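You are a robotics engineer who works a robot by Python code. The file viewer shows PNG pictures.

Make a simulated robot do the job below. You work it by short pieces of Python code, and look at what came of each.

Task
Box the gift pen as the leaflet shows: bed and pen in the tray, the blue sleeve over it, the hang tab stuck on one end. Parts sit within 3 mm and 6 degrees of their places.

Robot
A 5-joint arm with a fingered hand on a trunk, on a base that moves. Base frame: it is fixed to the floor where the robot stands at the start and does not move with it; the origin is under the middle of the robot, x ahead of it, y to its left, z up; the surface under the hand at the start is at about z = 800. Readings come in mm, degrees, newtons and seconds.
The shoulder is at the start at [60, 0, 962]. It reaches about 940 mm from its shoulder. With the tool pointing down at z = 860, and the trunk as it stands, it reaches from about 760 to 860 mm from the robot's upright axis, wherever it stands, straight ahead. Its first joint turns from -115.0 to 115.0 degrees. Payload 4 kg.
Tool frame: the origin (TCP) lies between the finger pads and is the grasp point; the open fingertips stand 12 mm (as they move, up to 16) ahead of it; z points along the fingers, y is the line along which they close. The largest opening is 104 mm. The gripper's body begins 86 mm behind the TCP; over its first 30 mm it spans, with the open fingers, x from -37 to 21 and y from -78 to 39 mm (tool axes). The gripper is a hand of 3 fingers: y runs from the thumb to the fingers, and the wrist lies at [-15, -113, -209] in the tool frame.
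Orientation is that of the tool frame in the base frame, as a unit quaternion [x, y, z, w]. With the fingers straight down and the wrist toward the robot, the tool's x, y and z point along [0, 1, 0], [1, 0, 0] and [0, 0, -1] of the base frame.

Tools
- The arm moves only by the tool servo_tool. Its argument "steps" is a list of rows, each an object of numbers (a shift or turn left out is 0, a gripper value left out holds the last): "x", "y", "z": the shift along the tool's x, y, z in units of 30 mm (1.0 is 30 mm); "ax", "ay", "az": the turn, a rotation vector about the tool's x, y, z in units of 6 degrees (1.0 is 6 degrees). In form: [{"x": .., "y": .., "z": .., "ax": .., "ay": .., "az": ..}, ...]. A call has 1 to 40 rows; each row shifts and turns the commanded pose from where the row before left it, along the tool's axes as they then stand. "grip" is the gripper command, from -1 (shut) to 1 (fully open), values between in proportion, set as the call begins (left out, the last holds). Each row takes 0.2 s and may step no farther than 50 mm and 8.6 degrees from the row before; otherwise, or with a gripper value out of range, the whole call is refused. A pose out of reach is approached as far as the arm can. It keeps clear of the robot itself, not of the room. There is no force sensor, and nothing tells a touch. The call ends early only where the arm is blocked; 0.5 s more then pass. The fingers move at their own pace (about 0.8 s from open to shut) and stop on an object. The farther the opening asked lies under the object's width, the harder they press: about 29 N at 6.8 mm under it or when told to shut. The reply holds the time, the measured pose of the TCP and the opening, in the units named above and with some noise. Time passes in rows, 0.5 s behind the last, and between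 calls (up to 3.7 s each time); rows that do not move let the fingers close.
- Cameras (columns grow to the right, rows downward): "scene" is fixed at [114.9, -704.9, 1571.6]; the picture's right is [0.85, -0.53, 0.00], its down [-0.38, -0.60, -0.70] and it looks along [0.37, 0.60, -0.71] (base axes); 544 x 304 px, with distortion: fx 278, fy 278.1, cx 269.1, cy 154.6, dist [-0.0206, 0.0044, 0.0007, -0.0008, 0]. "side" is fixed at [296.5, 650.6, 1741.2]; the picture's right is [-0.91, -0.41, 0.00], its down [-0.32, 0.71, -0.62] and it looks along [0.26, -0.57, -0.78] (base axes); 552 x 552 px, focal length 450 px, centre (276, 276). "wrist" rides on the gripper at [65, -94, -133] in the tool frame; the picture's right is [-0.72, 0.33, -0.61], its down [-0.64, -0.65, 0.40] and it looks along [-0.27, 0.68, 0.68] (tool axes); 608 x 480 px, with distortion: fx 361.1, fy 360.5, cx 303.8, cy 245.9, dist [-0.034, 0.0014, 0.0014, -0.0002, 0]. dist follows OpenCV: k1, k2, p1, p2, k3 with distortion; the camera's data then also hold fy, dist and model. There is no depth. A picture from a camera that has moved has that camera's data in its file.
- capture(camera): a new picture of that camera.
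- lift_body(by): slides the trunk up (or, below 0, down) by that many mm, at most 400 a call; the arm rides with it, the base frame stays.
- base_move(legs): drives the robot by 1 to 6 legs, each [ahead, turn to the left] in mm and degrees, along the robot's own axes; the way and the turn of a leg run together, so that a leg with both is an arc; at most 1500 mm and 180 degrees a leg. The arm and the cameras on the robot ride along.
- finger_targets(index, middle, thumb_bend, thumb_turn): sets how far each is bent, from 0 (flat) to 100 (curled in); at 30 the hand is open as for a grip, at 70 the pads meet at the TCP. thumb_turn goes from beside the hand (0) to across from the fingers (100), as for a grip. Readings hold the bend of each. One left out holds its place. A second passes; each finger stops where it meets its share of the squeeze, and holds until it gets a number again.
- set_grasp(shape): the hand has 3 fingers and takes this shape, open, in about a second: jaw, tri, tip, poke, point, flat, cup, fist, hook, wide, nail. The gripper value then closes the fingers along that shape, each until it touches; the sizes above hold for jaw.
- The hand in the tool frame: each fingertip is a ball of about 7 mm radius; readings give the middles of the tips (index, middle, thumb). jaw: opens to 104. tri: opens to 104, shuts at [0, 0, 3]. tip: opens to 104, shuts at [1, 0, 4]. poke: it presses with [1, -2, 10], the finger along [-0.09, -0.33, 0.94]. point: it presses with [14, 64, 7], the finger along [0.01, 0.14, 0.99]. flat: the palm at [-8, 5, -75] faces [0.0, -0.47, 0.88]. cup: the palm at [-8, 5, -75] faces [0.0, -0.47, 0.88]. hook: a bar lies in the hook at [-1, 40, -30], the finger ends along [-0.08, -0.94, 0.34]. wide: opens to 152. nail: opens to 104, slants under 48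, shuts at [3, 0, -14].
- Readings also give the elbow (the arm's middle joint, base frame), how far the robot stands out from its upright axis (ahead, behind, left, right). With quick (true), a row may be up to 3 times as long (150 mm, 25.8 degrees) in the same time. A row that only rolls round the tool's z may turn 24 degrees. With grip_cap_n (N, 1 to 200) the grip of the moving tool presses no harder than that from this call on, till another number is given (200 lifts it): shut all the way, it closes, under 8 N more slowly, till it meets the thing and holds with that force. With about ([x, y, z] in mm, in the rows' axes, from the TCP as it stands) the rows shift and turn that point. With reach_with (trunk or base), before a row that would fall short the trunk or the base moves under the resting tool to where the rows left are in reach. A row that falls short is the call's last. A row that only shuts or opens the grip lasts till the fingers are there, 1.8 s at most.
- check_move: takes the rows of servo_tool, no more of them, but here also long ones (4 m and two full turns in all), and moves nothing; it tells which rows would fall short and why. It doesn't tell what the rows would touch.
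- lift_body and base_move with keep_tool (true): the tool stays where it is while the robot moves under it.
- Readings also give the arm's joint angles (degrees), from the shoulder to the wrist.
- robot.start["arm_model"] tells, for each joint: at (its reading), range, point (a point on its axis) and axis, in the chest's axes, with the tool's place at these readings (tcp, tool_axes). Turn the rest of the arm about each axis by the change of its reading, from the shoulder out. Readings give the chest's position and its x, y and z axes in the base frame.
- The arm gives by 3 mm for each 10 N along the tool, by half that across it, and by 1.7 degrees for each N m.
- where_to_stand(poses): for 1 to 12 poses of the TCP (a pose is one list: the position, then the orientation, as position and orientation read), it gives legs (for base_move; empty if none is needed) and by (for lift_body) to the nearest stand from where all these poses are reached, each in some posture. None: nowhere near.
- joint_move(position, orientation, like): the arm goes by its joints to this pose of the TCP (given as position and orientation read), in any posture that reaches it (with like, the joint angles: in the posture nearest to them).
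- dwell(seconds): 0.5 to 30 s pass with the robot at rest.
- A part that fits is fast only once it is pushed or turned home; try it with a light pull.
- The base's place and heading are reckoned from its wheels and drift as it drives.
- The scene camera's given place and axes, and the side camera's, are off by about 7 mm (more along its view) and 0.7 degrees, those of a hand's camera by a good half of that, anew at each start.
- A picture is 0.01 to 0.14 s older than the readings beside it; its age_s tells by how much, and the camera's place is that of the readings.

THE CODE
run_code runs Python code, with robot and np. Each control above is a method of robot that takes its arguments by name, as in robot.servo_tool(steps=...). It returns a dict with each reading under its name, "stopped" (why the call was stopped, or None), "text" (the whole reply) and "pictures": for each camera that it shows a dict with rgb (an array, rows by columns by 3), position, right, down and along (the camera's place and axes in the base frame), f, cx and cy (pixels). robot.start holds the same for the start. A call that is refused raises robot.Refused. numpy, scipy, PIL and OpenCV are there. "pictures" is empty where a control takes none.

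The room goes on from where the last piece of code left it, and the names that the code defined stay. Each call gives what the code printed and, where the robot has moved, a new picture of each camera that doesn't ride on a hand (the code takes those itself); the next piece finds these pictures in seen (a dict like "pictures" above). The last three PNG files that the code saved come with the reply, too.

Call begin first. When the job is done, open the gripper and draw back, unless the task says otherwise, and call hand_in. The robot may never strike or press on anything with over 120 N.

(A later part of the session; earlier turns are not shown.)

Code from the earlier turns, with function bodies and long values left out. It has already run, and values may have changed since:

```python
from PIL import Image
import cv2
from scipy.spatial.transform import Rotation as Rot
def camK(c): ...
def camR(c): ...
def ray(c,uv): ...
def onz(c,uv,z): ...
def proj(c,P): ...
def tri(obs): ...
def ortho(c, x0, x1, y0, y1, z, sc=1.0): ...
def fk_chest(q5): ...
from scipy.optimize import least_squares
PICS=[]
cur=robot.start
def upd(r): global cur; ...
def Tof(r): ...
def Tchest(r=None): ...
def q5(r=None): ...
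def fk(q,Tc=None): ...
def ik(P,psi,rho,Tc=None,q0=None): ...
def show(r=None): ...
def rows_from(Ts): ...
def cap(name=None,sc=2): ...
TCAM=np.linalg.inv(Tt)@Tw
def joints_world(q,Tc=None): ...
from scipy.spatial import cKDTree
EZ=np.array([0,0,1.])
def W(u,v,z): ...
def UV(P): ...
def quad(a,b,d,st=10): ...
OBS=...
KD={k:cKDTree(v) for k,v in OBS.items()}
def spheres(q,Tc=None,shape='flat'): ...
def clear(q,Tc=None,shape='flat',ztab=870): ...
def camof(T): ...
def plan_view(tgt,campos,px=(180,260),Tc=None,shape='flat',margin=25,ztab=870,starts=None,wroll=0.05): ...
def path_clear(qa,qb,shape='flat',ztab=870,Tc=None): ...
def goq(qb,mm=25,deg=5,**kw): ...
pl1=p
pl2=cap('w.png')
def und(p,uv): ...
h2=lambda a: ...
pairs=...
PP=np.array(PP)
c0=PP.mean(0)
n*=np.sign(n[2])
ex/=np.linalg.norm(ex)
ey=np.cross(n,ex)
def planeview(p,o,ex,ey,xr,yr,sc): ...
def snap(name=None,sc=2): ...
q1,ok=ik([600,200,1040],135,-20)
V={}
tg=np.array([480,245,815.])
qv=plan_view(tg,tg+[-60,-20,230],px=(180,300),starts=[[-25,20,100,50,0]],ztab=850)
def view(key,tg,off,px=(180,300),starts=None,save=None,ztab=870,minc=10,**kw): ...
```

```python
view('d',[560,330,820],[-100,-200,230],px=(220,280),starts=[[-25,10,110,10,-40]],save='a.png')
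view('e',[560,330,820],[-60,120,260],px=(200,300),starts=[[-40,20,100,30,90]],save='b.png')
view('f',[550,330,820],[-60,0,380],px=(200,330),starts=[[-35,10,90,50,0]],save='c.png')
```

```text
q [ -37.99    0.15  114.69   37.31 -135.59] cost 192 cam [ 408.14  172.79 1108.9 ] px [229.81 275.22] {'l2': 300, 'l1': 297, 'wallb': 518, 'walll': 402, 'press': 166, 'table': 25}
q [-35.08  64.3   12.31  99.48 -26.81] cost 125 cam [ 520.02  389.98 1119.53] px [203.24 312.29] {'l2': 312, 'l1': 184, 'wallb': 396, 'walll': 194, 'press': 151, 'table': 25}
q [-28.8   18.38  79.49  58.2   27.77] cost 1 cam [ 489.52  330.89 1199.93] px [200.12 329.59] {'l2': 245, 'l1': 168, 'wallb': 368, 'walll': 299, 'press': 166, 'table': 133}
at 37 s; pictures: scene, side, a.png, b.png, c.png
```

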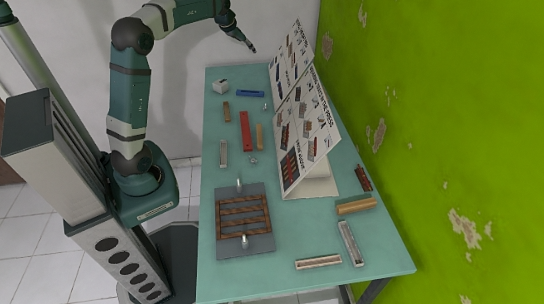

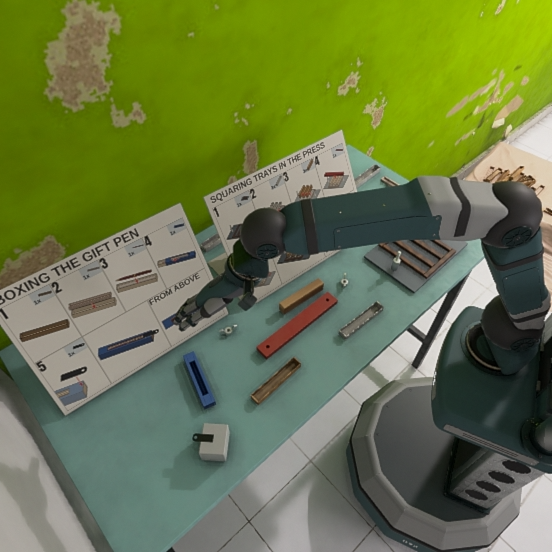

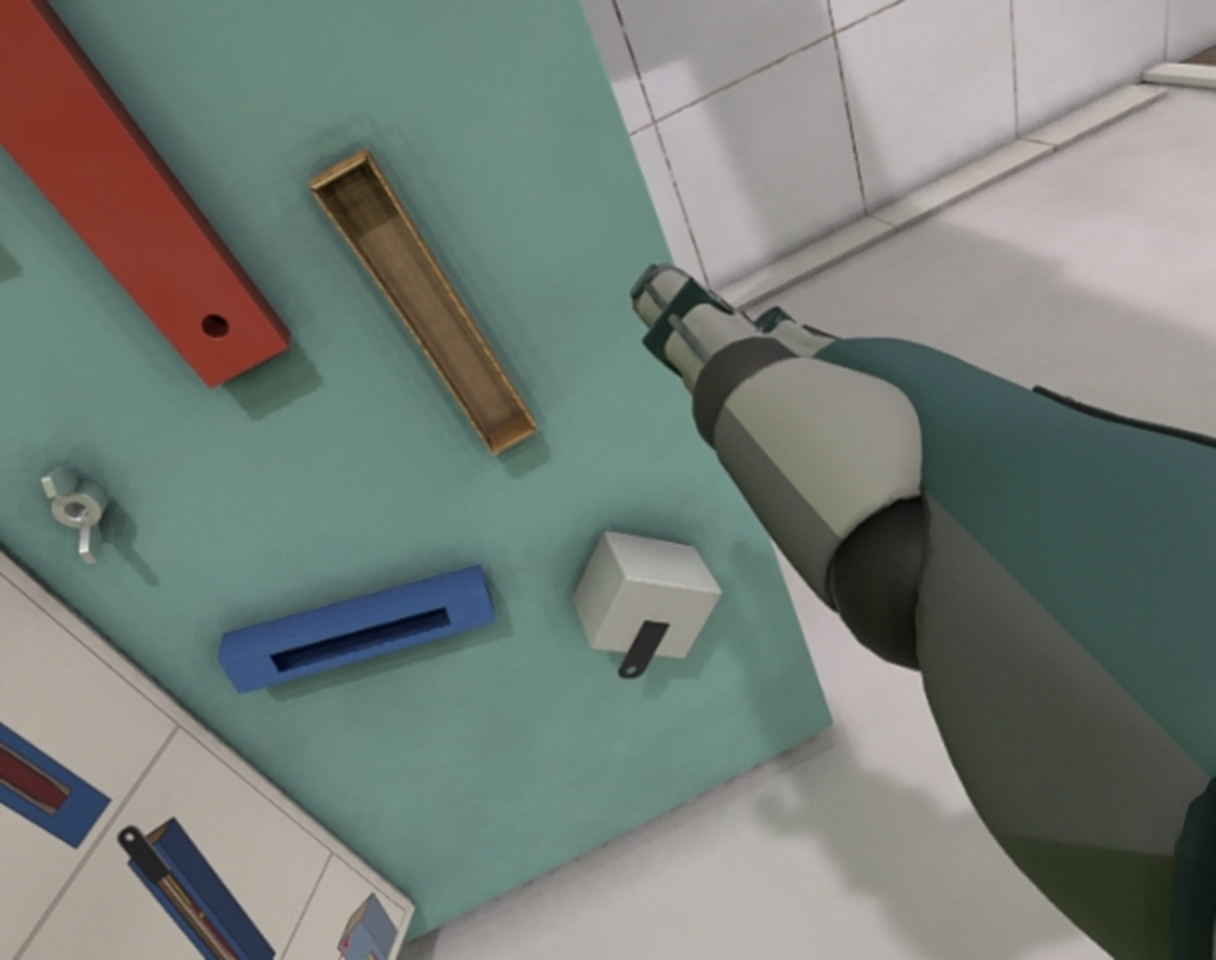

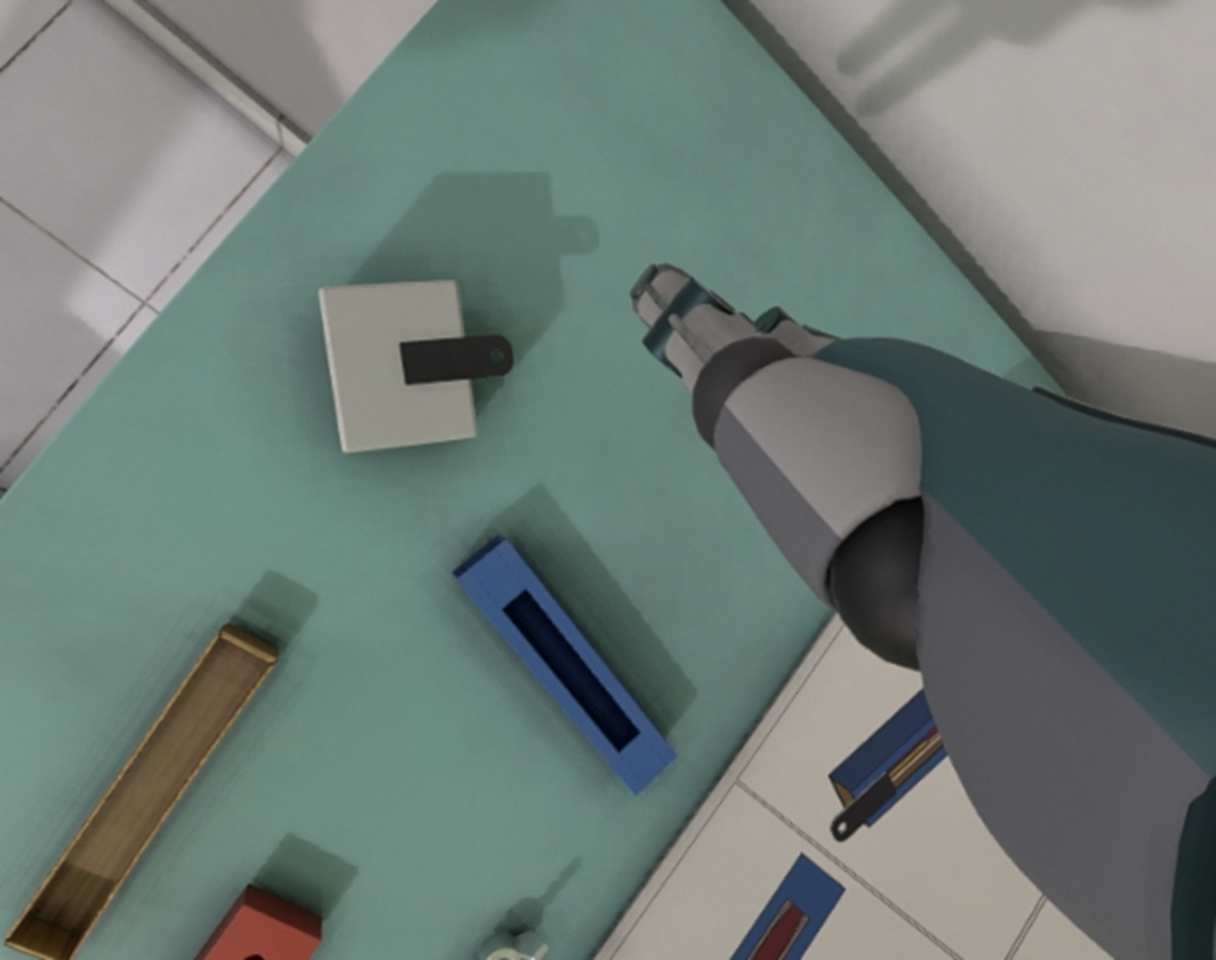

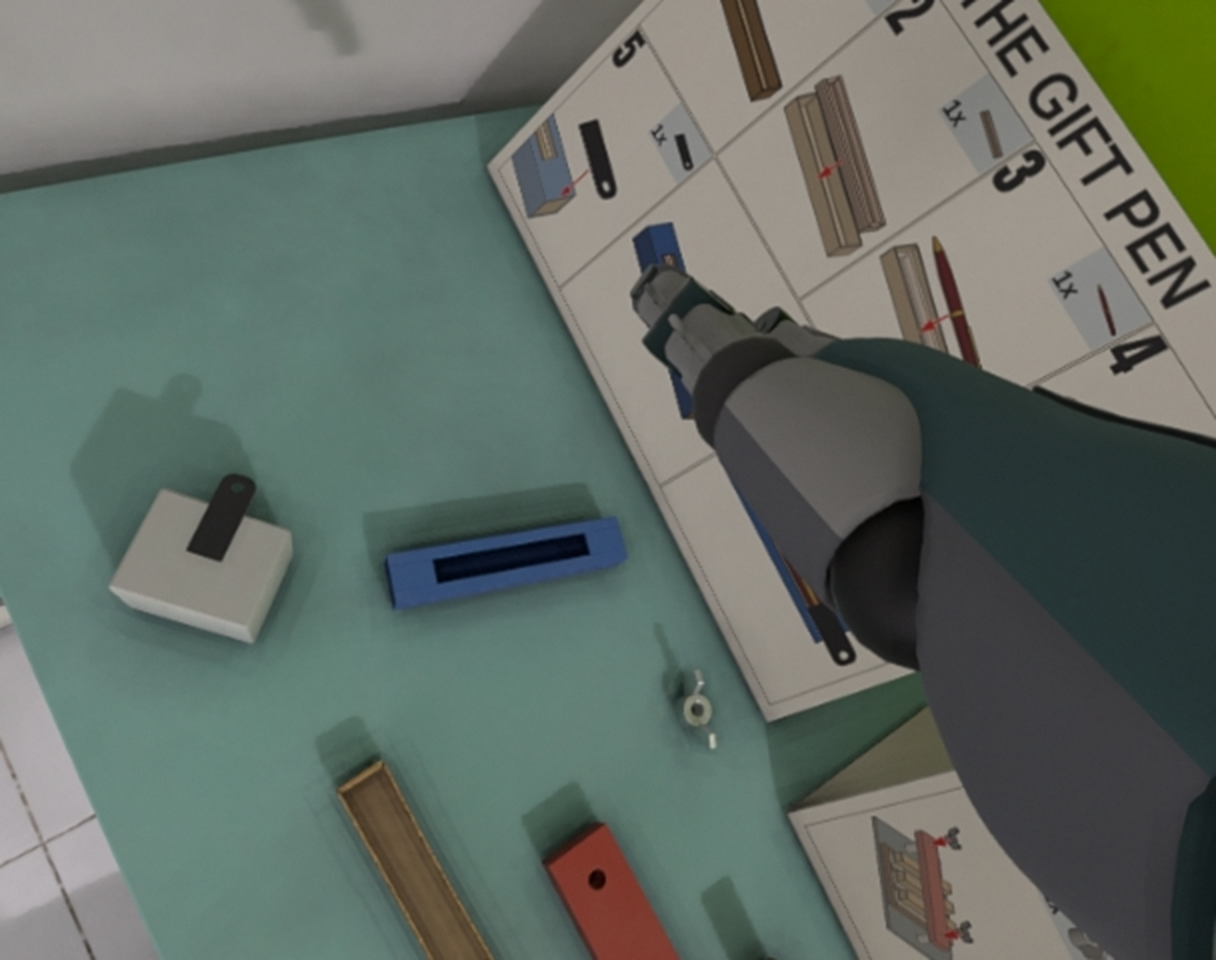

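```python
V['w0']=PICS[2];V['pl1']=pl1;V['pl2']=pl2
OB={
'tabhole':dict(a=(155,62),b=(212,483),c=(548,537),d=(632,669),e=(496,355),f=(237,487),w0=(269,573)),
'tabL':dict(a=(75,103),b=(147,573),c=(525,473),d=(669,623),e=(400,343),f=(187,550),w0=(183,608)),
'tabR':dict(a=(120,127),b=(200,581),c=(500,502),d=(645,620),e=(407,385),f=(221,561),w0=(207,638)),
'wnl':dict(a=(391,235),b=(492,556),c=(360,710),d=(450,623),e=(526,589),f=(433,559),w0=(398,745)),
'wnr':dict(a=(393,261),b=(505,586),c=(332,713),d=(446,607),e=(502,609),f=(436,583),w0=(391,775)),
'wfl':dict(a=(575,258),b=(676,501),c=(298,908),d=(279,673),e=(640,732),f=(585,534)),
'wfr':dict(a=(578,281),b=(689,524),c=(268,917),d=(270,655),e=(619,753),f=(590,555)),
'red':dict(a=(563,626),d=(215,326),f=(598,879)),
'nut':dict(a=(691,474),b=(877,698),d=(77,510),f=(698,710)),
'T1':dict(a=(235,452),b=(420,902),c=(133,533),d=(537,429),e=(223,626),f=(338,789)),
'T2':dict(a=(301,431),b=(479,844),c=(139,604),d=(496,455),e=(279,654),f=(382,760)),
'T3':dict(a=(391,800),d=(367,150),e=(5,942)),
'T4':dict(a=(456,765),d=(310,186)),
'L1':dict(a=(563,35),b=(571,248),c=(530,855),d=(331,853),f=(560,287),pl1=(41,447),pl2=(158,143)),
'L2':dict(a=(662,244),d=(179,727),e=(737,782),f=(661,486),pl2=(43,403)),
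'L3':dict(b=(726,42),f=(714,156),pl1=(347,407),pl2=(445,173)),
'L4':dict(b=(874,160),f=(801,298),a=(842,10),pl1=(350,606),pl2=(440,323)),
'L5':dict(a=(939,177),b=(1043,305),pl1=(354,911),pl2=(422,541)),
}
def Tcam(p):
    Tw=np.eye(4);Tw[:3,:3]=camR(p);Tw[:3,3]=p['position'];return Tw
for k,p in V.items():
    M=np.linalg.inv(Tof(p['read']))@Tcam(p);print(k,M[:3,3],np.degrees(Rot.from_matrix(TCAM[:3,:3].T@M[:3,:3]).as_rotvec()),'fk-read',fk(q5(p['read']),Tchest(p['read']))[:3,3]-p['read']['position'])
def se3(x):
    M=np.eye(4);M[:3,:3]=Rot.from_rotvec(np.radians(x[3:6])).as_matrix();M[:3,3]=x[:3];return M
def withT(p,T):
    d=dict(p);d.update(position=T[:3,3],right=T[:3,0],down=T[:3,1],along=T[:3,2]);return d
names=list(OB)
P0=np.array([tri([(V[k],h2(uv)) for k,uv in OB[n].items()])[0] for n in names])
def res(x):
    D=se3(x[:6]);Pp=x[6:].reshape(-1,3);cs={k:withT(p,Tcam(p)@D) for k,p in V.items()}
    return np.concatenate([proj(cs[k],Pp[i])[0]-h2(uv) for i,n in enumerate(names) for k,uv in OB[n].items()])
x0=np.r_[np.zeros(6),P0.ravel()];print('rms0',np.sqrt((res(x0)**2).mean()))
o=least_squares(res,x0,loss='soft_l1');print('rms',np.sqrt((o.fun**2).mean()),o.x[:6])
cov=np.linalg.inv(o.jac.T@o.jac)*(o.fun**2).mean();print(np.sqrt(np.diag(cov))[:6])
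PT=dict(zip(names,o.x[6:].reshape(-1,3)));DC=se3(o.x[:6])
for n in names: print(n,PT[n],UV(PT[n]))
i=0;E={}
for n in names:
    for k in OB[n]: E.setdefault(k,[]).append(o.fun[i:i+2]);i+=2
for k in E: print(k,np.mean(E[k],0),np.std(E[k],0))
```

```text
a [  63.86  -95.57 -132.41] [-0.07  0.02 -0.23] fk-read [-0.31 -0.92 -0.61]
b [  64.94  -95.29 -132.47] [ 0.06 -0.02  0.02] fk-read [ 1.04  1.09 -0.67]
c [  64.92  -94.18 -132.41] [-0.09  0.03  0.06] fk-read [1.15 0.59 0.83]
d [  66.36  -95.77 -132.05] [ 0.13  0.02 -0.01] fk-read [1.46 0.59 0.19]
e [  64.77  -95.13 -131.47] [ 0.14  0.15 -0.11] fk-read [ 0.25 -0.19 -0.56]
f [  65.3   -94.63 -131.96] [ 0.01 -0.14  0.01] fk-read [ 0.75 -0.06 -0.17]
w0 [  62.75  -96.04 -134.  ] [0. 0. 0.] fk-read [0.11 0.35 0.08]
pl1 [  63.45  -94.24 -132.07] [ 0.15  0.01 -0.08] fk-read [ 1.54 -0.65  0.8 ]
pl2 [  64.01  -96.59 -132.39] [-0.01 -0.16 -0.12] fk-read [ 0.03  0.08 -0.58]
rms0 1.9322335929997532
rms 0.9023868220285656 [-0.55 -3.55 -3.52 -0.18 -0.02 -0.67]
[0.64 0.6  0.54 0.1  0.11 0.08]
tabhole [563.68 443.02 843.54] [632.2  338.13 843.54]
tabL [528.07 437.4  843.78] [612.74 307.78 843.78]
tabR [533.7  423.27 843.36] [602.06 318.61 843.36]
wnl [604.09 352.92 815.84] [565.93 411.33 815.84]
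wnr [595.09 342.73 816.34] [552.99 407.19 816.34]
wfl [673.04 296.02 816.54] [541.53 497.34 816.54]
wfr [664.62 286.04 816.21] [529.02 493.64 816.21]
red [528.29 182.92 812.28] [379.81 410.25 812.28]
nut [634.37 179.64 809.19] [419.43 508.7  809.19]
T1 [489.3  316.92 811.93] [486.83 320.69 811.93]
T2 [511.31 308.76 812.54] [488.22 344.13 812.54]
T3 [439.88 190.34 810.31] [351.06 326.3  810.31]
T4 [462.57 181.65 810.4 ] [352.23 350.58 810.4 ]
L1 [807.65 409.45 808.85] [699.5  575.01 808.85]
L2 [736.49 274.29 809.61] [547.14 564.18 809.61]
L3 [866.19 379.32 921.14] [695.43 640.73 921.14]
L4 [817.93 289.4  925.05] [593.7  632.68 925.05]
L5 [771.56 199.81 925.06] [493.03 626.21 925.06]
a [-0.6   0.03] [0.64 0.59]
b [ 0.24 -0.03] [0.81 1.06]
c [-0.98 -0.17] [0.45 0.52]
d [0.4  0.51] [0.36 0.32]
e [-0.08  0.26] [0.31 0.63]
f [ 1.31 -0.19] [0.36 0.26]
w0 [-2.12 -1.52] [0.46 0.24]
pl1 [0.64 0.67] [0.9  0.66]
pl2 [ 0.4  -0.85] [0.44 0.72]
at 37 s; pictures: none, as the robot has not moved
```

```python
def avgT(Ts,w=None):
    M=np.eye(4);w=np.ones(len(Ts)) if w is None else np.array(w,float)
    M[:3,3]=np.average([T[:3,3] for T in Ts],0,w);M[:3,:3]=Rot.from_matrix([T[:3,:3] for T in Ts]).mean(w).as_matrix();return M
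TCAM0=avgT([np.linalg.inv(Tof(p['read']))@Tcam(p) for p in V.values()]);print(TCAM0)
TCAM0[:3,3]=[65,-94.5,-132.5]
src={'cam':lambda p:Tcam(p),'tcp':lambda p:Tof(p['read'])@TCAM0,'fk':lambda p:fk(q5(p['read']),Tchest(p['read']))@TCAM0}
src['avg']=lambda p:avgT([src[k](p) for k in('cam','tcp','fk')])
src['avg2']=lambda p:avgT([src[k](p) for k in('tcp','fk')])
for nm,fn in src.items():
    B={k:fn(p) for k,p in V.items()}
    def res(x):
        D=se3(x[:6]);Pp=x[6:].reshape(-1,3);cs={k:withT(p,B[k]@D) for k,p in V.items()}
        return np.concatenate([proj(cs[k],Pp[i])[0]-h2(uv) for i,n in enumerate(names) for k,uv in OB[n].items()])
    o=least_squares(res,x0,loss='soft_l1');print(nm,'rms',np.sqrt((o.fun**2).mean()),o.x[:6],o.x[6:].reshape(-1,3)[9:13,2])
```

```text
[[  -0.72   -0.64   -0.27   64.48]
 [   0.33   -0.65    0.68  -95.27]
 [  -0.61    0.4     0.68 -132.36]
 [   0.      0.      0.      1.  ]]
cam rms 0.9023868220285656 [-0.55 -3.55 -3.52 -0.18 -0.02 -0.67] [811.93 812.54 810.31 810.4 ]
tcp rms 0.6905575498366398 [ 0.19 -2.18 -2.43 -0.08 -0.24 -0.73] [815.27 815.5  814.41 812.86]
fk rms 0.5543177999430876 [ 1.52 -2.57 -4.86 -0.02 -0.3  -0.56] [815.08 815.48 813.77 816.95]
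avg rms 0.568665779922451 [ 0.36 -2.8  -3.71 -0.09 -0.18 -0.65] [814.08 814.58 812.84 813.25]
avg2 rms 0.5250460285834726 [ 0.86 -2.42 -3.78 -0.05 -0.27 -0.65] [815.18 815.55 814.14 814.79]
at 37 s; pictures: none, as the robot has not moved
```

```python
DC=se3(o.x[:6]);PT=dict(zip(names,o.x[6:].reshape(-1,3)));TCAM=TCAM0@DC
for n in names: print(n,PT[n],UV(PT[n]))
def Tbest(r): return avgT([Tof(r),fk(q5(r),Tchest(r))])
def CC(p): return withT(p,Tbest(p['read'])@TCAM)
upd(robot.lift_body(by=150));show()
view('g',[430,-450,810],[-120,80,330],px=(200,300),starts=[[55,10,100,40,0],[45,10,100,40,60]],save='a.png',ztab=900)
view('h',[700,-380,810],[-250,-60,330],px=(200,330),starts=[[45,20,90,20,0],[45,20,90,20,-50]],save='b.png',ztab=900,margin=45)
```

```text
tabhole [563.41 442.93 845.1 ] [632.01 337.92 845.1 ]
tabL [528.   437.3  845.33] [612.62 307.75 845.33]
tabR [533.5  423.24 844.86] [601.95 318.44 844.86]
wnl [603.62 353.26 817.48] [566.05 410.77 817.48]
wnr [594.55 343.02 818.37] [553.03 406.58 818.37]
wfl [671.69 296.43 819.12] [541.37 495.94 819.12]
wfr [663.37 286.56 818.68] [528.99 492.29 818.68]
red [527.85 184.45 815.64] [381.03 409.22 815.64]
nut [634.03 181.12 811.08] [420.64 507.79 811.08]
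T1 [489.29 316.68 815.18] [486.61 320.78 815.18]
T2 [511.14 308.55 815.55] [487.95 344.06 815.55]
T3 [439.99 192.05 814.14] [352.68 325.72 814.14]
T4 [462.28 183.43 814.79] [353.74 349.6  814.79]
L1 [805.13 409.19 811.54] [698.25 572.81 811.54]
L2 [735.17 275.18 812.22] [547.42 562.61 812.22]
L3 [863.92 379.38 922.69] [694.58 638.63 922.69]
L4 [816.82 289.68 926.03] [593.51 631.55 926.03]
L5 [770.12 200.6  926.09] [493.18 624.58 926.09]
t 39.8 P [548.5, 302.3, 1181.4] q [-28.7  18.5  79.7  57.7  27.6] psi 155.9 gap 96.3 base [0.6, 1.9, 0.1] chest [0.0, 0.1, 1110.3]
q [ 59.74  11.04 132.39   5.17  78.93] cost 17 cam [ 321.4  -360.11 1153.86] px [198.35 302.12] {'l2': 219, 'l1': 590, 'wallb': 384, 'walll': 776, 'press': 63, 'table': 25}
not clear {'l2': -16, 'l1': 71, 'wallb': 166, 'walll': 299, 'press': 59, 'table': 25}
q [ 39.74  21.99 104.3   29.89 128.96] cost 186 cam [ 481.77 -388.35 1201.36] px [200.07 344.77] {'l2': 58, 'l1': 464, 'wallb': 224, 'walll': 776, 'press': 125, 'table': 45}
not clear {'l2': -20, 'l1': 66, 'wallb': 154, 'walll': 299, 'press': 125, 'table': 45}
at 40 s; pictures: scene, side
```

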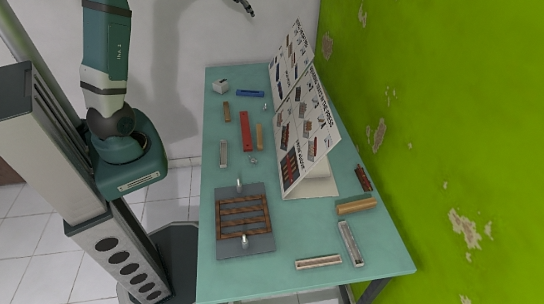

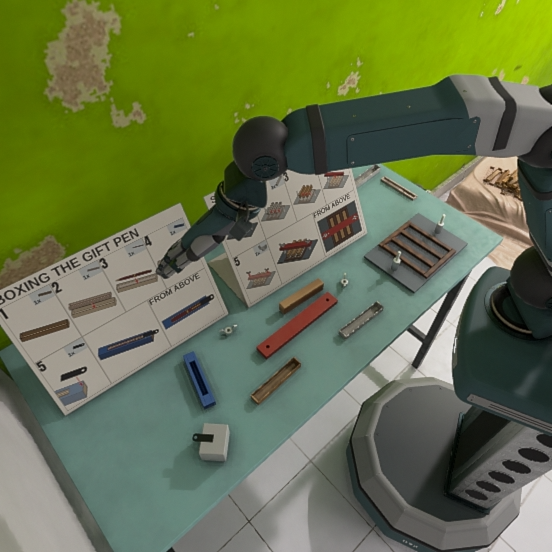

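```python
q=q5();q[0]=55;print(path_clear(q5(),q,ztab=900));goq(q,mm=35)
view('g',[430,-450,810],[-120,80,330],px=(200,300),starts=[[55,10,100,40,0],[45,10,100,40,60]],save='a.png',ztab=900)
view('h',[700,-380,810],[-250,-60,330],px=(200,330),starts=[[45,20,90,20,0],[45,20,90,20,-50]],save='b.png',ztab=900,margin=45)
```

```text
{'l2': 70, 'l1': 90, 'wallb': 118, 'walll': 299, 'press': 245, 'table': 250}
q [ 59.73  11.03 132.43   5.13  78.91] cost 17 cam [ 321.39 -360.12 1153.85] px [198.36 302.11] {'l2': 219, 'l1': 590, 'wallb': 384, 'walll': 776, 'press': 63, 'table': 25}
q [ 39.72  22.04 104.21  30.   129.05] cost 186 cam [ 482.08 -388.7  1201.36] px [200.11 344.75] {'l2': 58, 'l1': 464, 'wallb': 224, 'walll': 776, 'press': 125, 'table': 45}
at 51 s; pictures: scene, side, a.png, b.png
```

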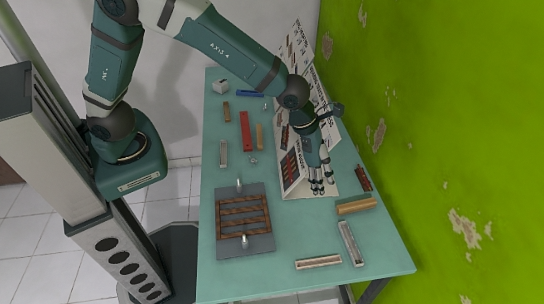

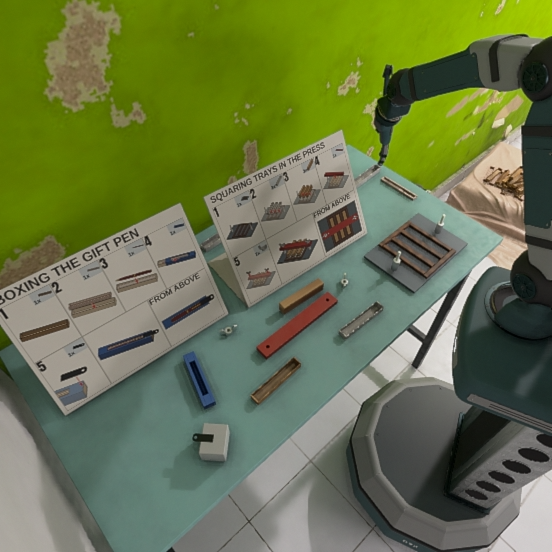

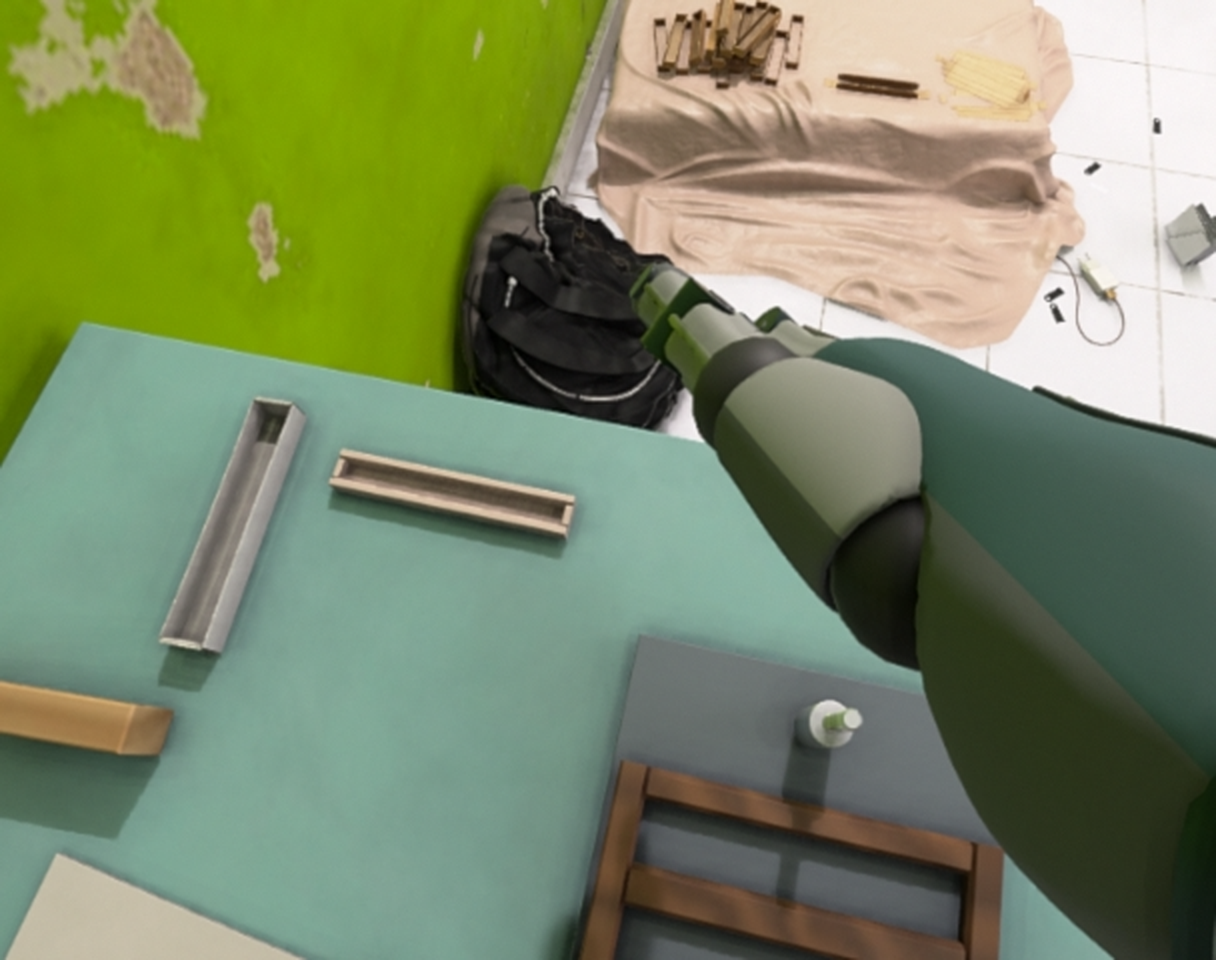

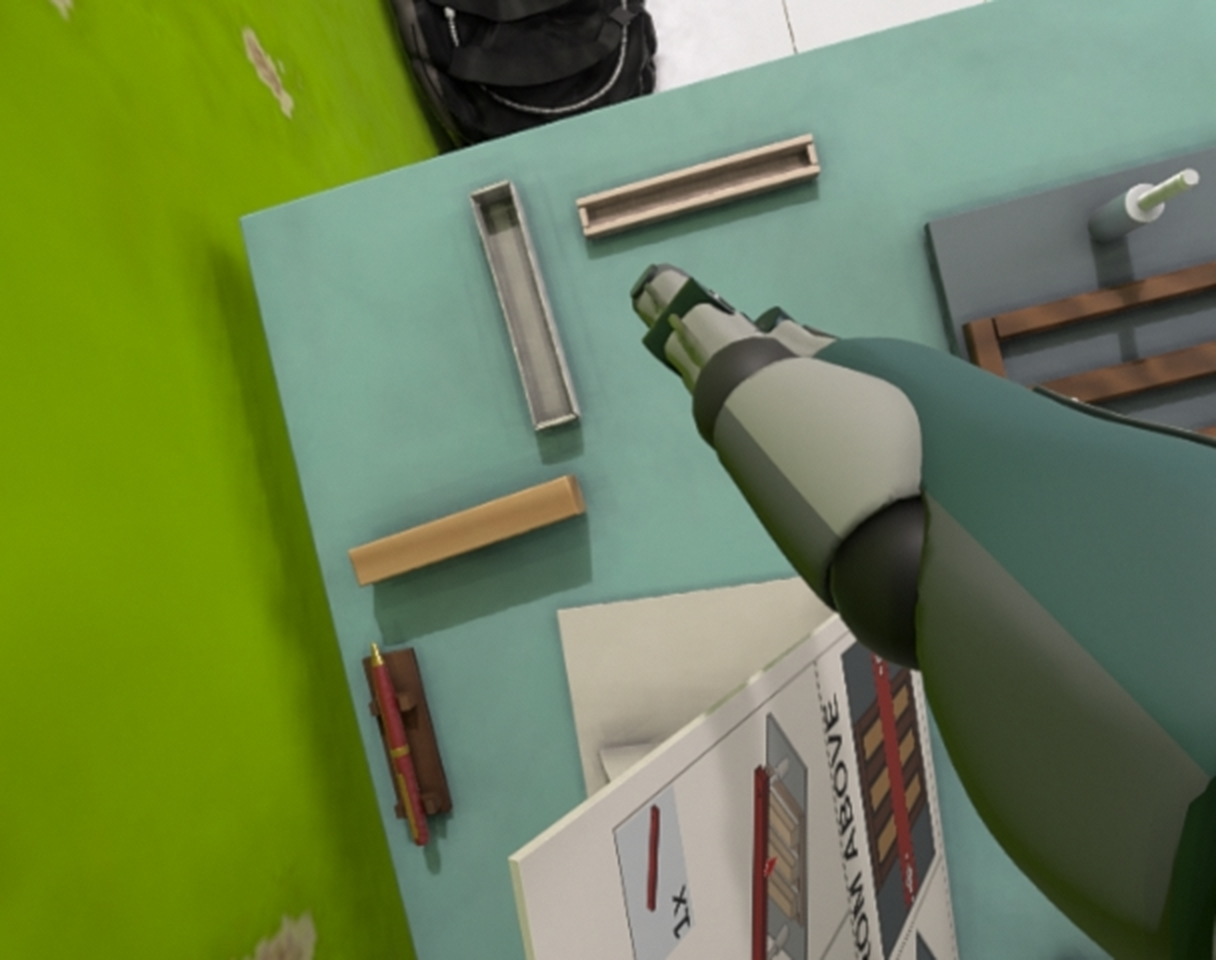

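```python
view('i',[730,-330,820],[-130,-170,200],px=(200,300),starts=[q5(),[45,40,60,20,60],[45,40,60,20,0]],save='a.png',ztab=870,margin=40)
view('j',[410,-495,810],[-20,30,230],px=(200,280),starts=[[55,30,100,30,0],[55,30,100,30,100]],save='b.png',ztab=860,margin=30)
```

```text
q [36.7  57.09 47.72 64.49 72.23] cost 942 cam [ 683.66 -399.24 1153.92] px [151.75 333.48] {'l2': 39, 'l1': 433, 'wallb': 39, 'walll': 776, 'press': 229, 'table': 47}
q [62.04 40.99 95.48 25.07 32.23] cost 7 cam [ 398.65 -456.93 1051.26] px [198.37 280.21] {'l2': 160, 'l1': 603, 'wallb': 256, 'walll': 776, 'press': 90, 'table': 30}
not clear {'l2': 41, 'l1': 434, 'wallb': 37, 'walll': 776, 'press': 90, 'table': -8}
at 55 s; pictures: scene, side, a.png
```

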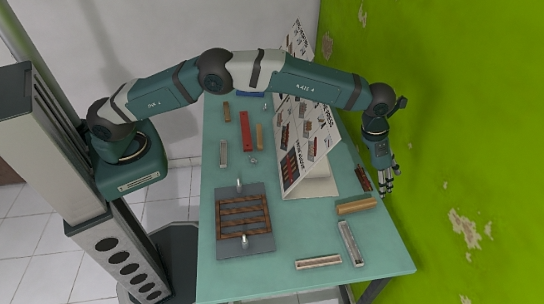

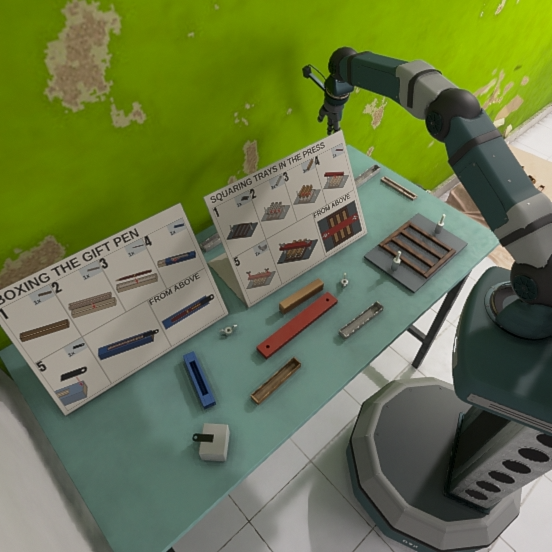

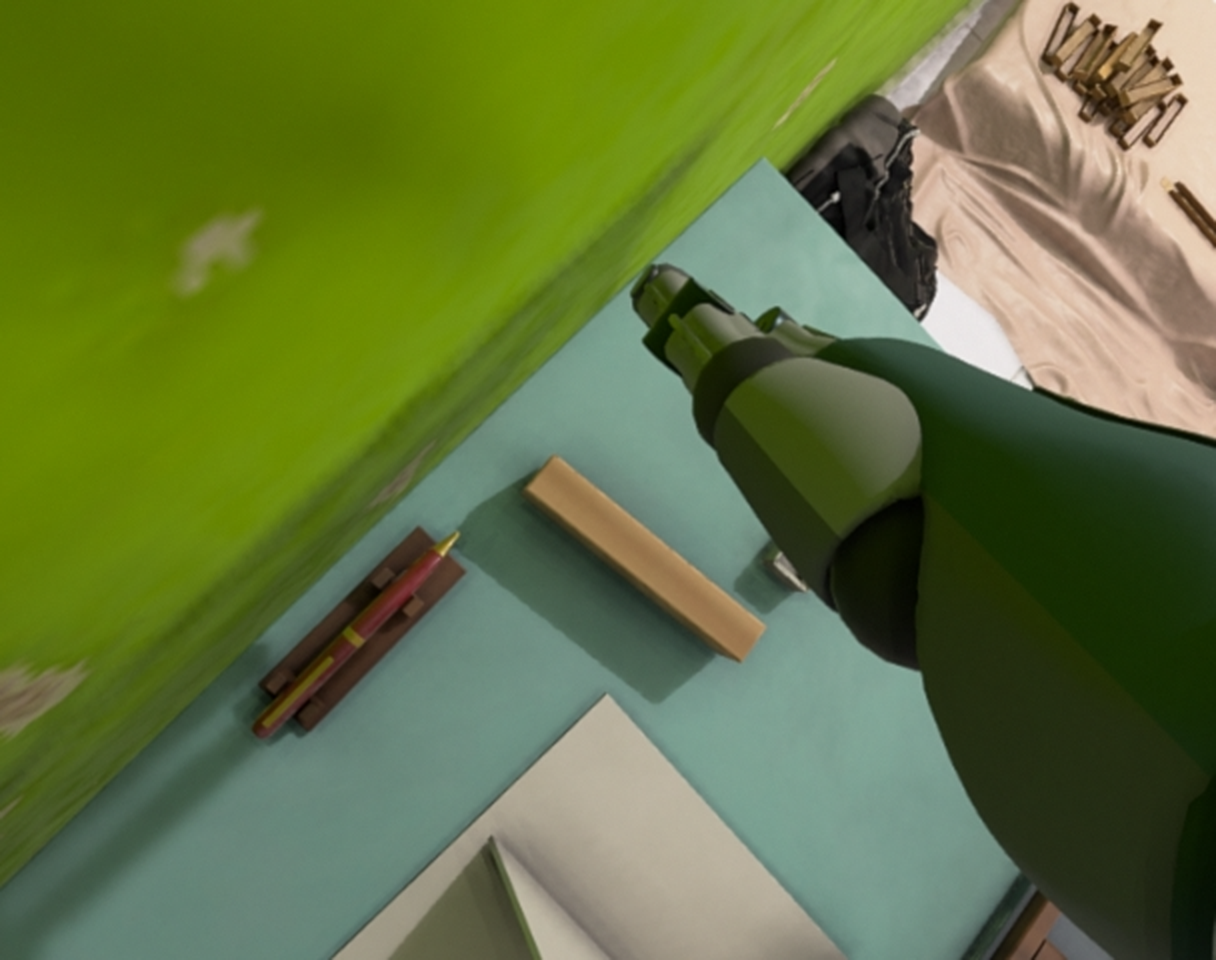

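```python
def state(r=None):
    q=q5(r);return Tbest(r or cur)[:3,3],q[1:4].sum(),q[4]
def line_qs(P,psi,rho,mm=25,deg=5):
    qa=q5();Pa=fk(qa)[:3,3];pa=qa[1:4].sum();ra=qa[4];P=np.array(P,float)
    n=max(1,int(np.ceil(max(np.linalg.norm(P-Pa)/mm,(abs(psi-pa)+abs(rho-ra)*0.9)/deg))))
    qs=[qa]
    for t in np.linspace(0,1,n+1)[1:]:
        q,ok=ik(Pa+(P-Pa)*t,pa+(psi-pa)*t,ra+(rho-ra)*t,q0=qs[-1])
        if not ok: raise Exception('ik fails at %.2f %s'%(t,q))
        qs.append(q)
    return qs
def qs_clear(qs,shape='flat',ztab=870):
    o=[clear(q,None,shape,ztab) for q in qs];return {k:round(min(x[k] for x in o)) for k in o[0]}
def run_qs(qs,**kw):
    Ts=[fk(q) for q in qs];rows=rows_from(Ts)
    for i in range(0,len(rows),40):
        r=upd(robot.servo_tool(steps=rows[i:i+40],**kw))
        if r['stopped']: print(r['text']);break
    return r
def view(key,tg,off,px=(180,300),starts=None,save=None,ztab=870,minc=10,shape='flat',**kw):
    tg=np.array(tg,float)
    qv=plan_view(tg,tg+np.array(off,float),px=px,starts=starts,ztab=ztab,shape=shape,**kw)
    pc=path_clear(q5(),qv,ztab=ztab,shape=shape)
    if min(pc.values())>=minc: goq(qv)
    else:
        qs=line_qs(fk(qv)[:3,3],qv[1:4].sum(),qv[4]);pc=qs_clear(qs,shape,ztab)
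        if min(pc.values())<minc: print('not clear',pc);return
        run_qs(qs)
    V[key]=snap(save);return V[key]
P,ps,ro=state();qs=line_qs(P+[-60,-60,40],ps,ro);print(qs_clear(qs));run_qs(qs);V['i2']=snap('a.png')
view('j',[410,-495,810],[-20,30,230],px=(200,280),starts=[[55,30,100,30,0],[55,30,100,30,100]],save='b.png',ztab=860,margin=30)
view('k',[410,-495,810],[-120,-40,190],px=(200,280),starts=[[65,30,110,10,-50]],save='c.png',ztab=860,margin=30)
```

```text
{'l2': 41, 'l1': 434, 'wallb': 37, 'walll': 776, 'press': 228, 'table': 46}
q [62.03 41.   95.46 25.08 32.23] cost 7 cam [ 398.64 -456.93 1051.26] px [198.37 280.21] {'l2': 160, 'l1': 603, 'wallb': 256, 'walll': 776, 'press': 90, 'table': 30}
q [60.37 37.92 99.18 10.6  -8.64] cost 641 cam [ 378.25 -404.65 1040.42] px [160.03 281.92] {'l2': 144, 'l1': 574, 'wallb': 206, 'walll': 776, 'press': 110, 'table': 49}
at 63 s; pictures: scene, side, a.png, b.png, c.png
```

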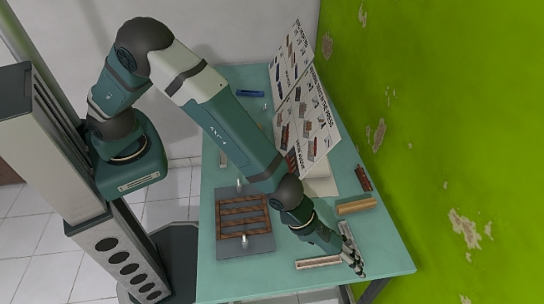

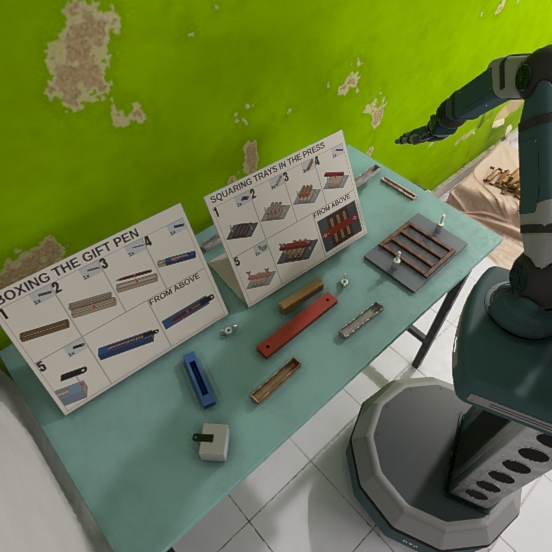

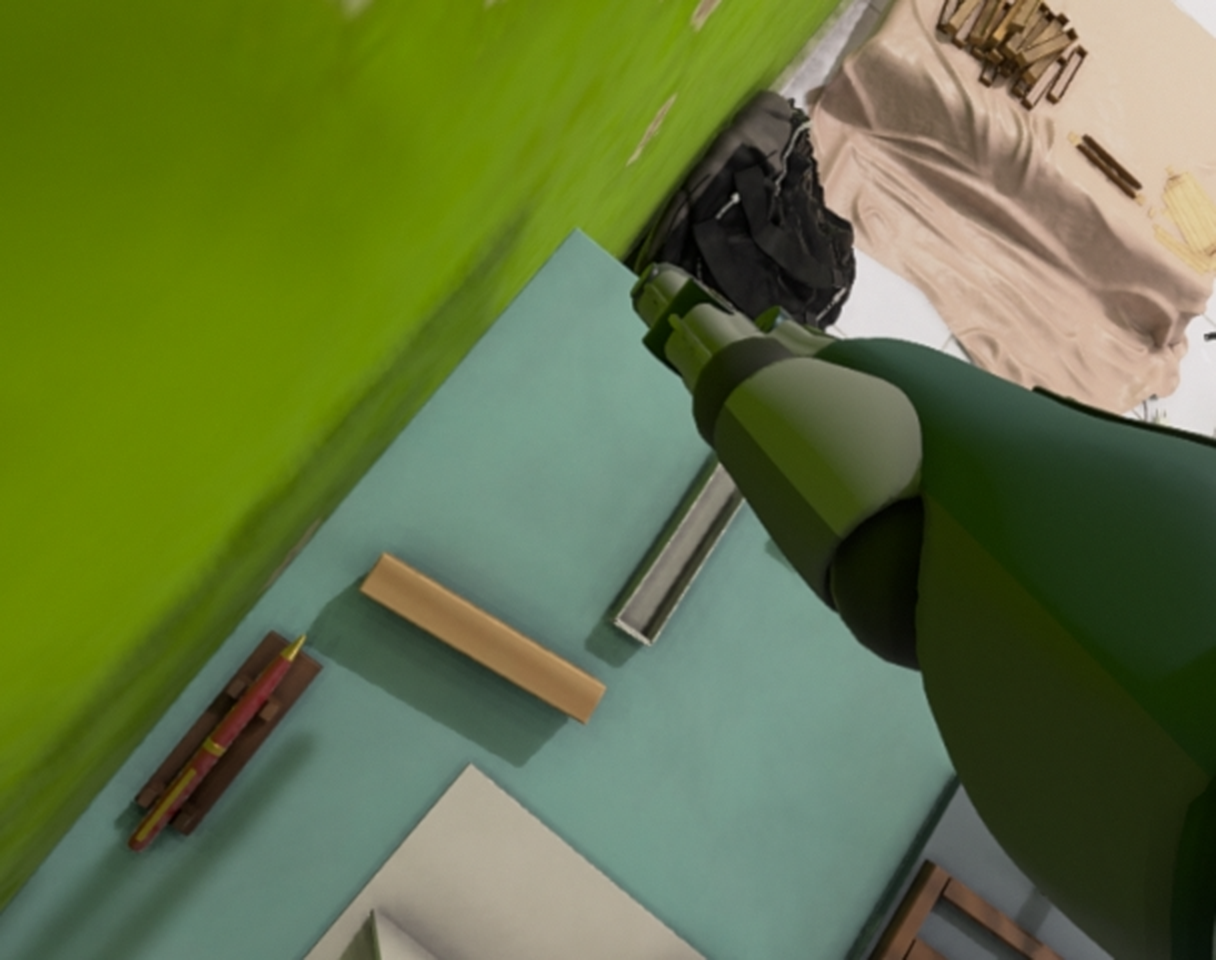

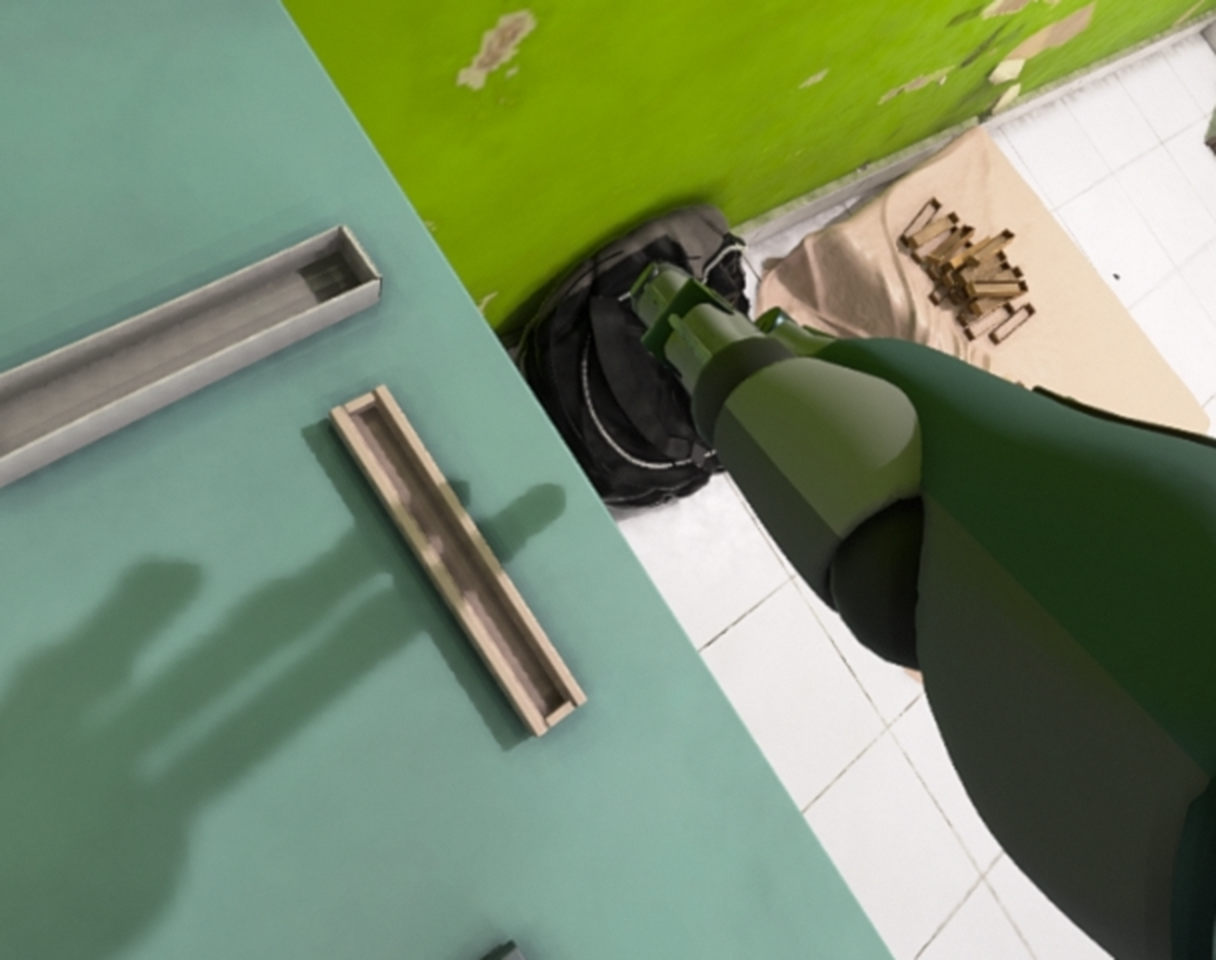

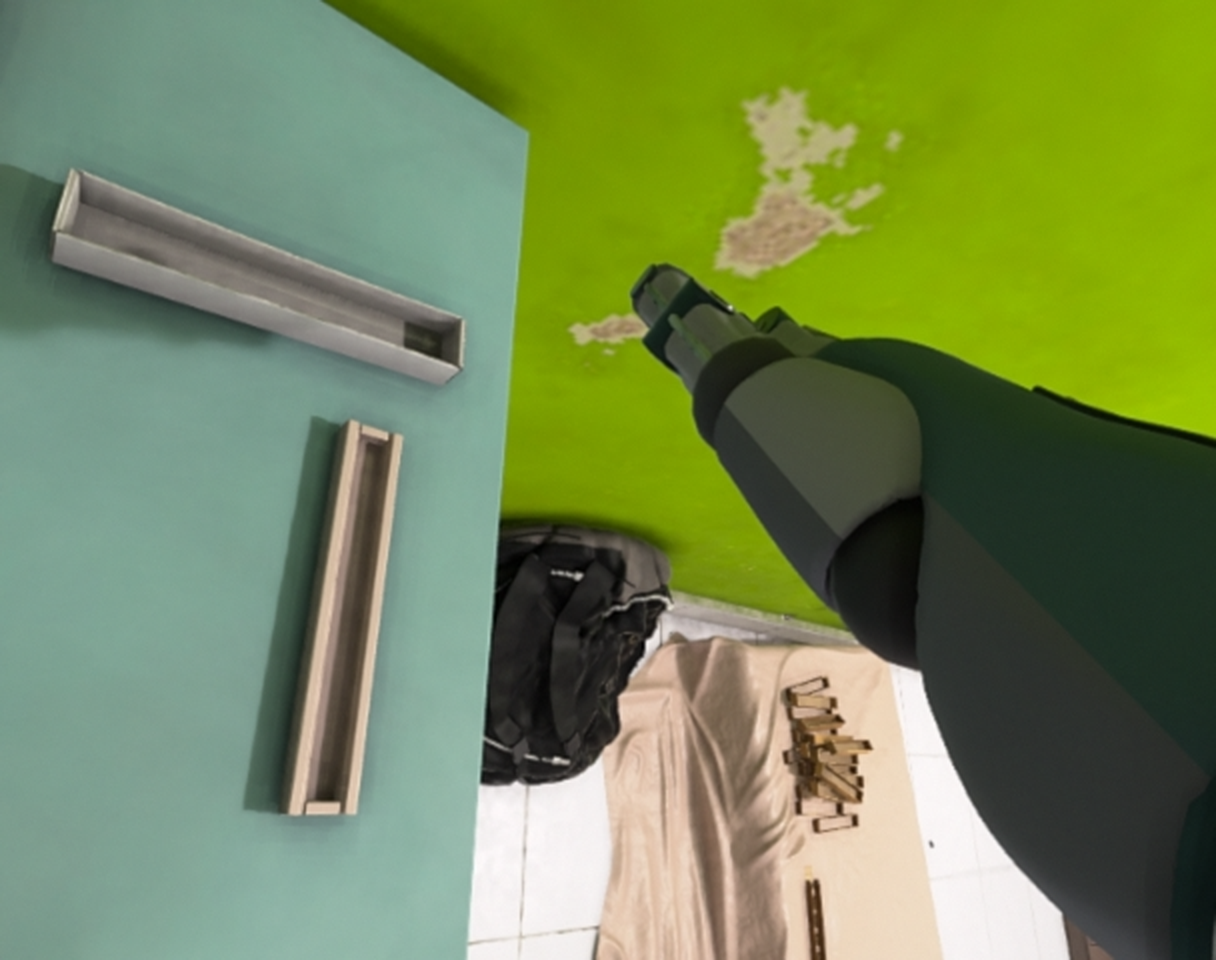

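```python
OB2={
'pentip':dict(h=(374,644),i=(459,532),i2=(304,636)),
'penband':dict(h=(400,752),i=(352,637),i2=(213,747)),
'penend':dict(h=(422,843),i=(258,735),i2=(135,848)),
'restA':dict(h=(363,659),i=(419,526),i2=(273,631)),
'restB':dict(h=(412,647),i=(466,573),i2=(322,666)),
'restC':dict(h=(452,810),i=(307,732),i2=(187,835)),
'corner':dict(g=(82,323),h=(241,218),i=(764,158),i2=(577,228),k=(528,132)),
'standcorner':dict(g=(57,854),h=(557,610),i=(607,694),i2=(471,764)),
'B1':dict(g=(342,450),h=(577,199),j=(383,385),k=(403,435)),
'B2':dict(g=(330,482),h=(584,236),j=(330,410),k=(350,420)),
'B3':dict(g=(576,495),h=(812,134),j=(586,700),k=(356,814)),
'B4':dict(g=(566,534),h=(820,172),j=(538,736),k=(287,814)),
'wood1':dict(h=(349,551),i=(555,456),i2=(385,553)),
'wood2':dict(h=(360,585),i=(524,489),i2=(361,590)),
'wood3':dict(h=(566,475),i=(766,628),i2=(606,688),g=(135,705)),
'wallspot':dict(h=(266,72),i=(808,92),i2=(652,130),g=(263,240),j=(497,50)),
}
for n,d in OB2.items():
    P,e=tri([(CC(V[k]),h2(uv)) for k,uv in d.items()]);PT[n]=P;print(n,P,UV(P),np.abs(e).max())
def crop(p,box,sc):
    x0,y0,x1,y1=box;return Image.fromarray(p['rgb']).crop(box).resize(((x1-x0)*sc,(y1-y0)*sc),Image.BICUBIC)
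crop(V['k'],(120,200,230,420),5).save('a.png');crop(V['g'],(150,210,300,285),8).save('b.png');crop(V['i'],(110,250,250,380),8).save('c.png')
```

```text
pentip [ 691.55 -410.18  817.46] [-97.68 798.09 817.46] 0.8
penband [ 717.86 -350.94  816.72] [-32.87 798.37 816.72] 0.9
penend [ 738.16 -300.92  819.63] [ 21.09 796.86 819.63] 1.3
restA [ 709.61 -407.16  804.34] [-87.67 813.41 804.34] 1.6
restB [ 681.74 -395.02  801.75] [-87.75 783.01 801.75] 0.9
restC [ 721.94 -303.11  801.43] [ 12.57 782.88 801.43] 1.0
corner [ 613.87 -662.58  799.37] [-360.03  828.38  799.37] 0.6
standcorner [ 596.99 -362.94  802.73] [-92.43 692.52 802.73] 1.1
B1 [ 450.75 -538.29  809.43] [-311.77  629.07  809.43] 1.1
B2 [ 459.3  -521.49  806.21] [-292.95  630.15  806.21] 1.1
B3 [ 332.69 -488.19  809.  ] [-313.34  500.83  809.  ] 0.9
B4 [ 340.62 -469.83  807.16] [-293.34  500.71  807.16] 1.0
wood1 [ 664.02 -457.99  831.21] [-152.54  792.1   831.21] 1.2
wood2 [ 670.88 -438.95  830.21] [-132.34  790.72  830.21] 1.7
wood3 [ 542.53 -419.1   830.82] [-165.74  665.22  830.82] 0.6
wallspot [ 571.48 -834.42  659.6 ] [-534.42  858.62  659.6 ] 2.0
at 63 s; pictures: a.png, b.png, c.png
```

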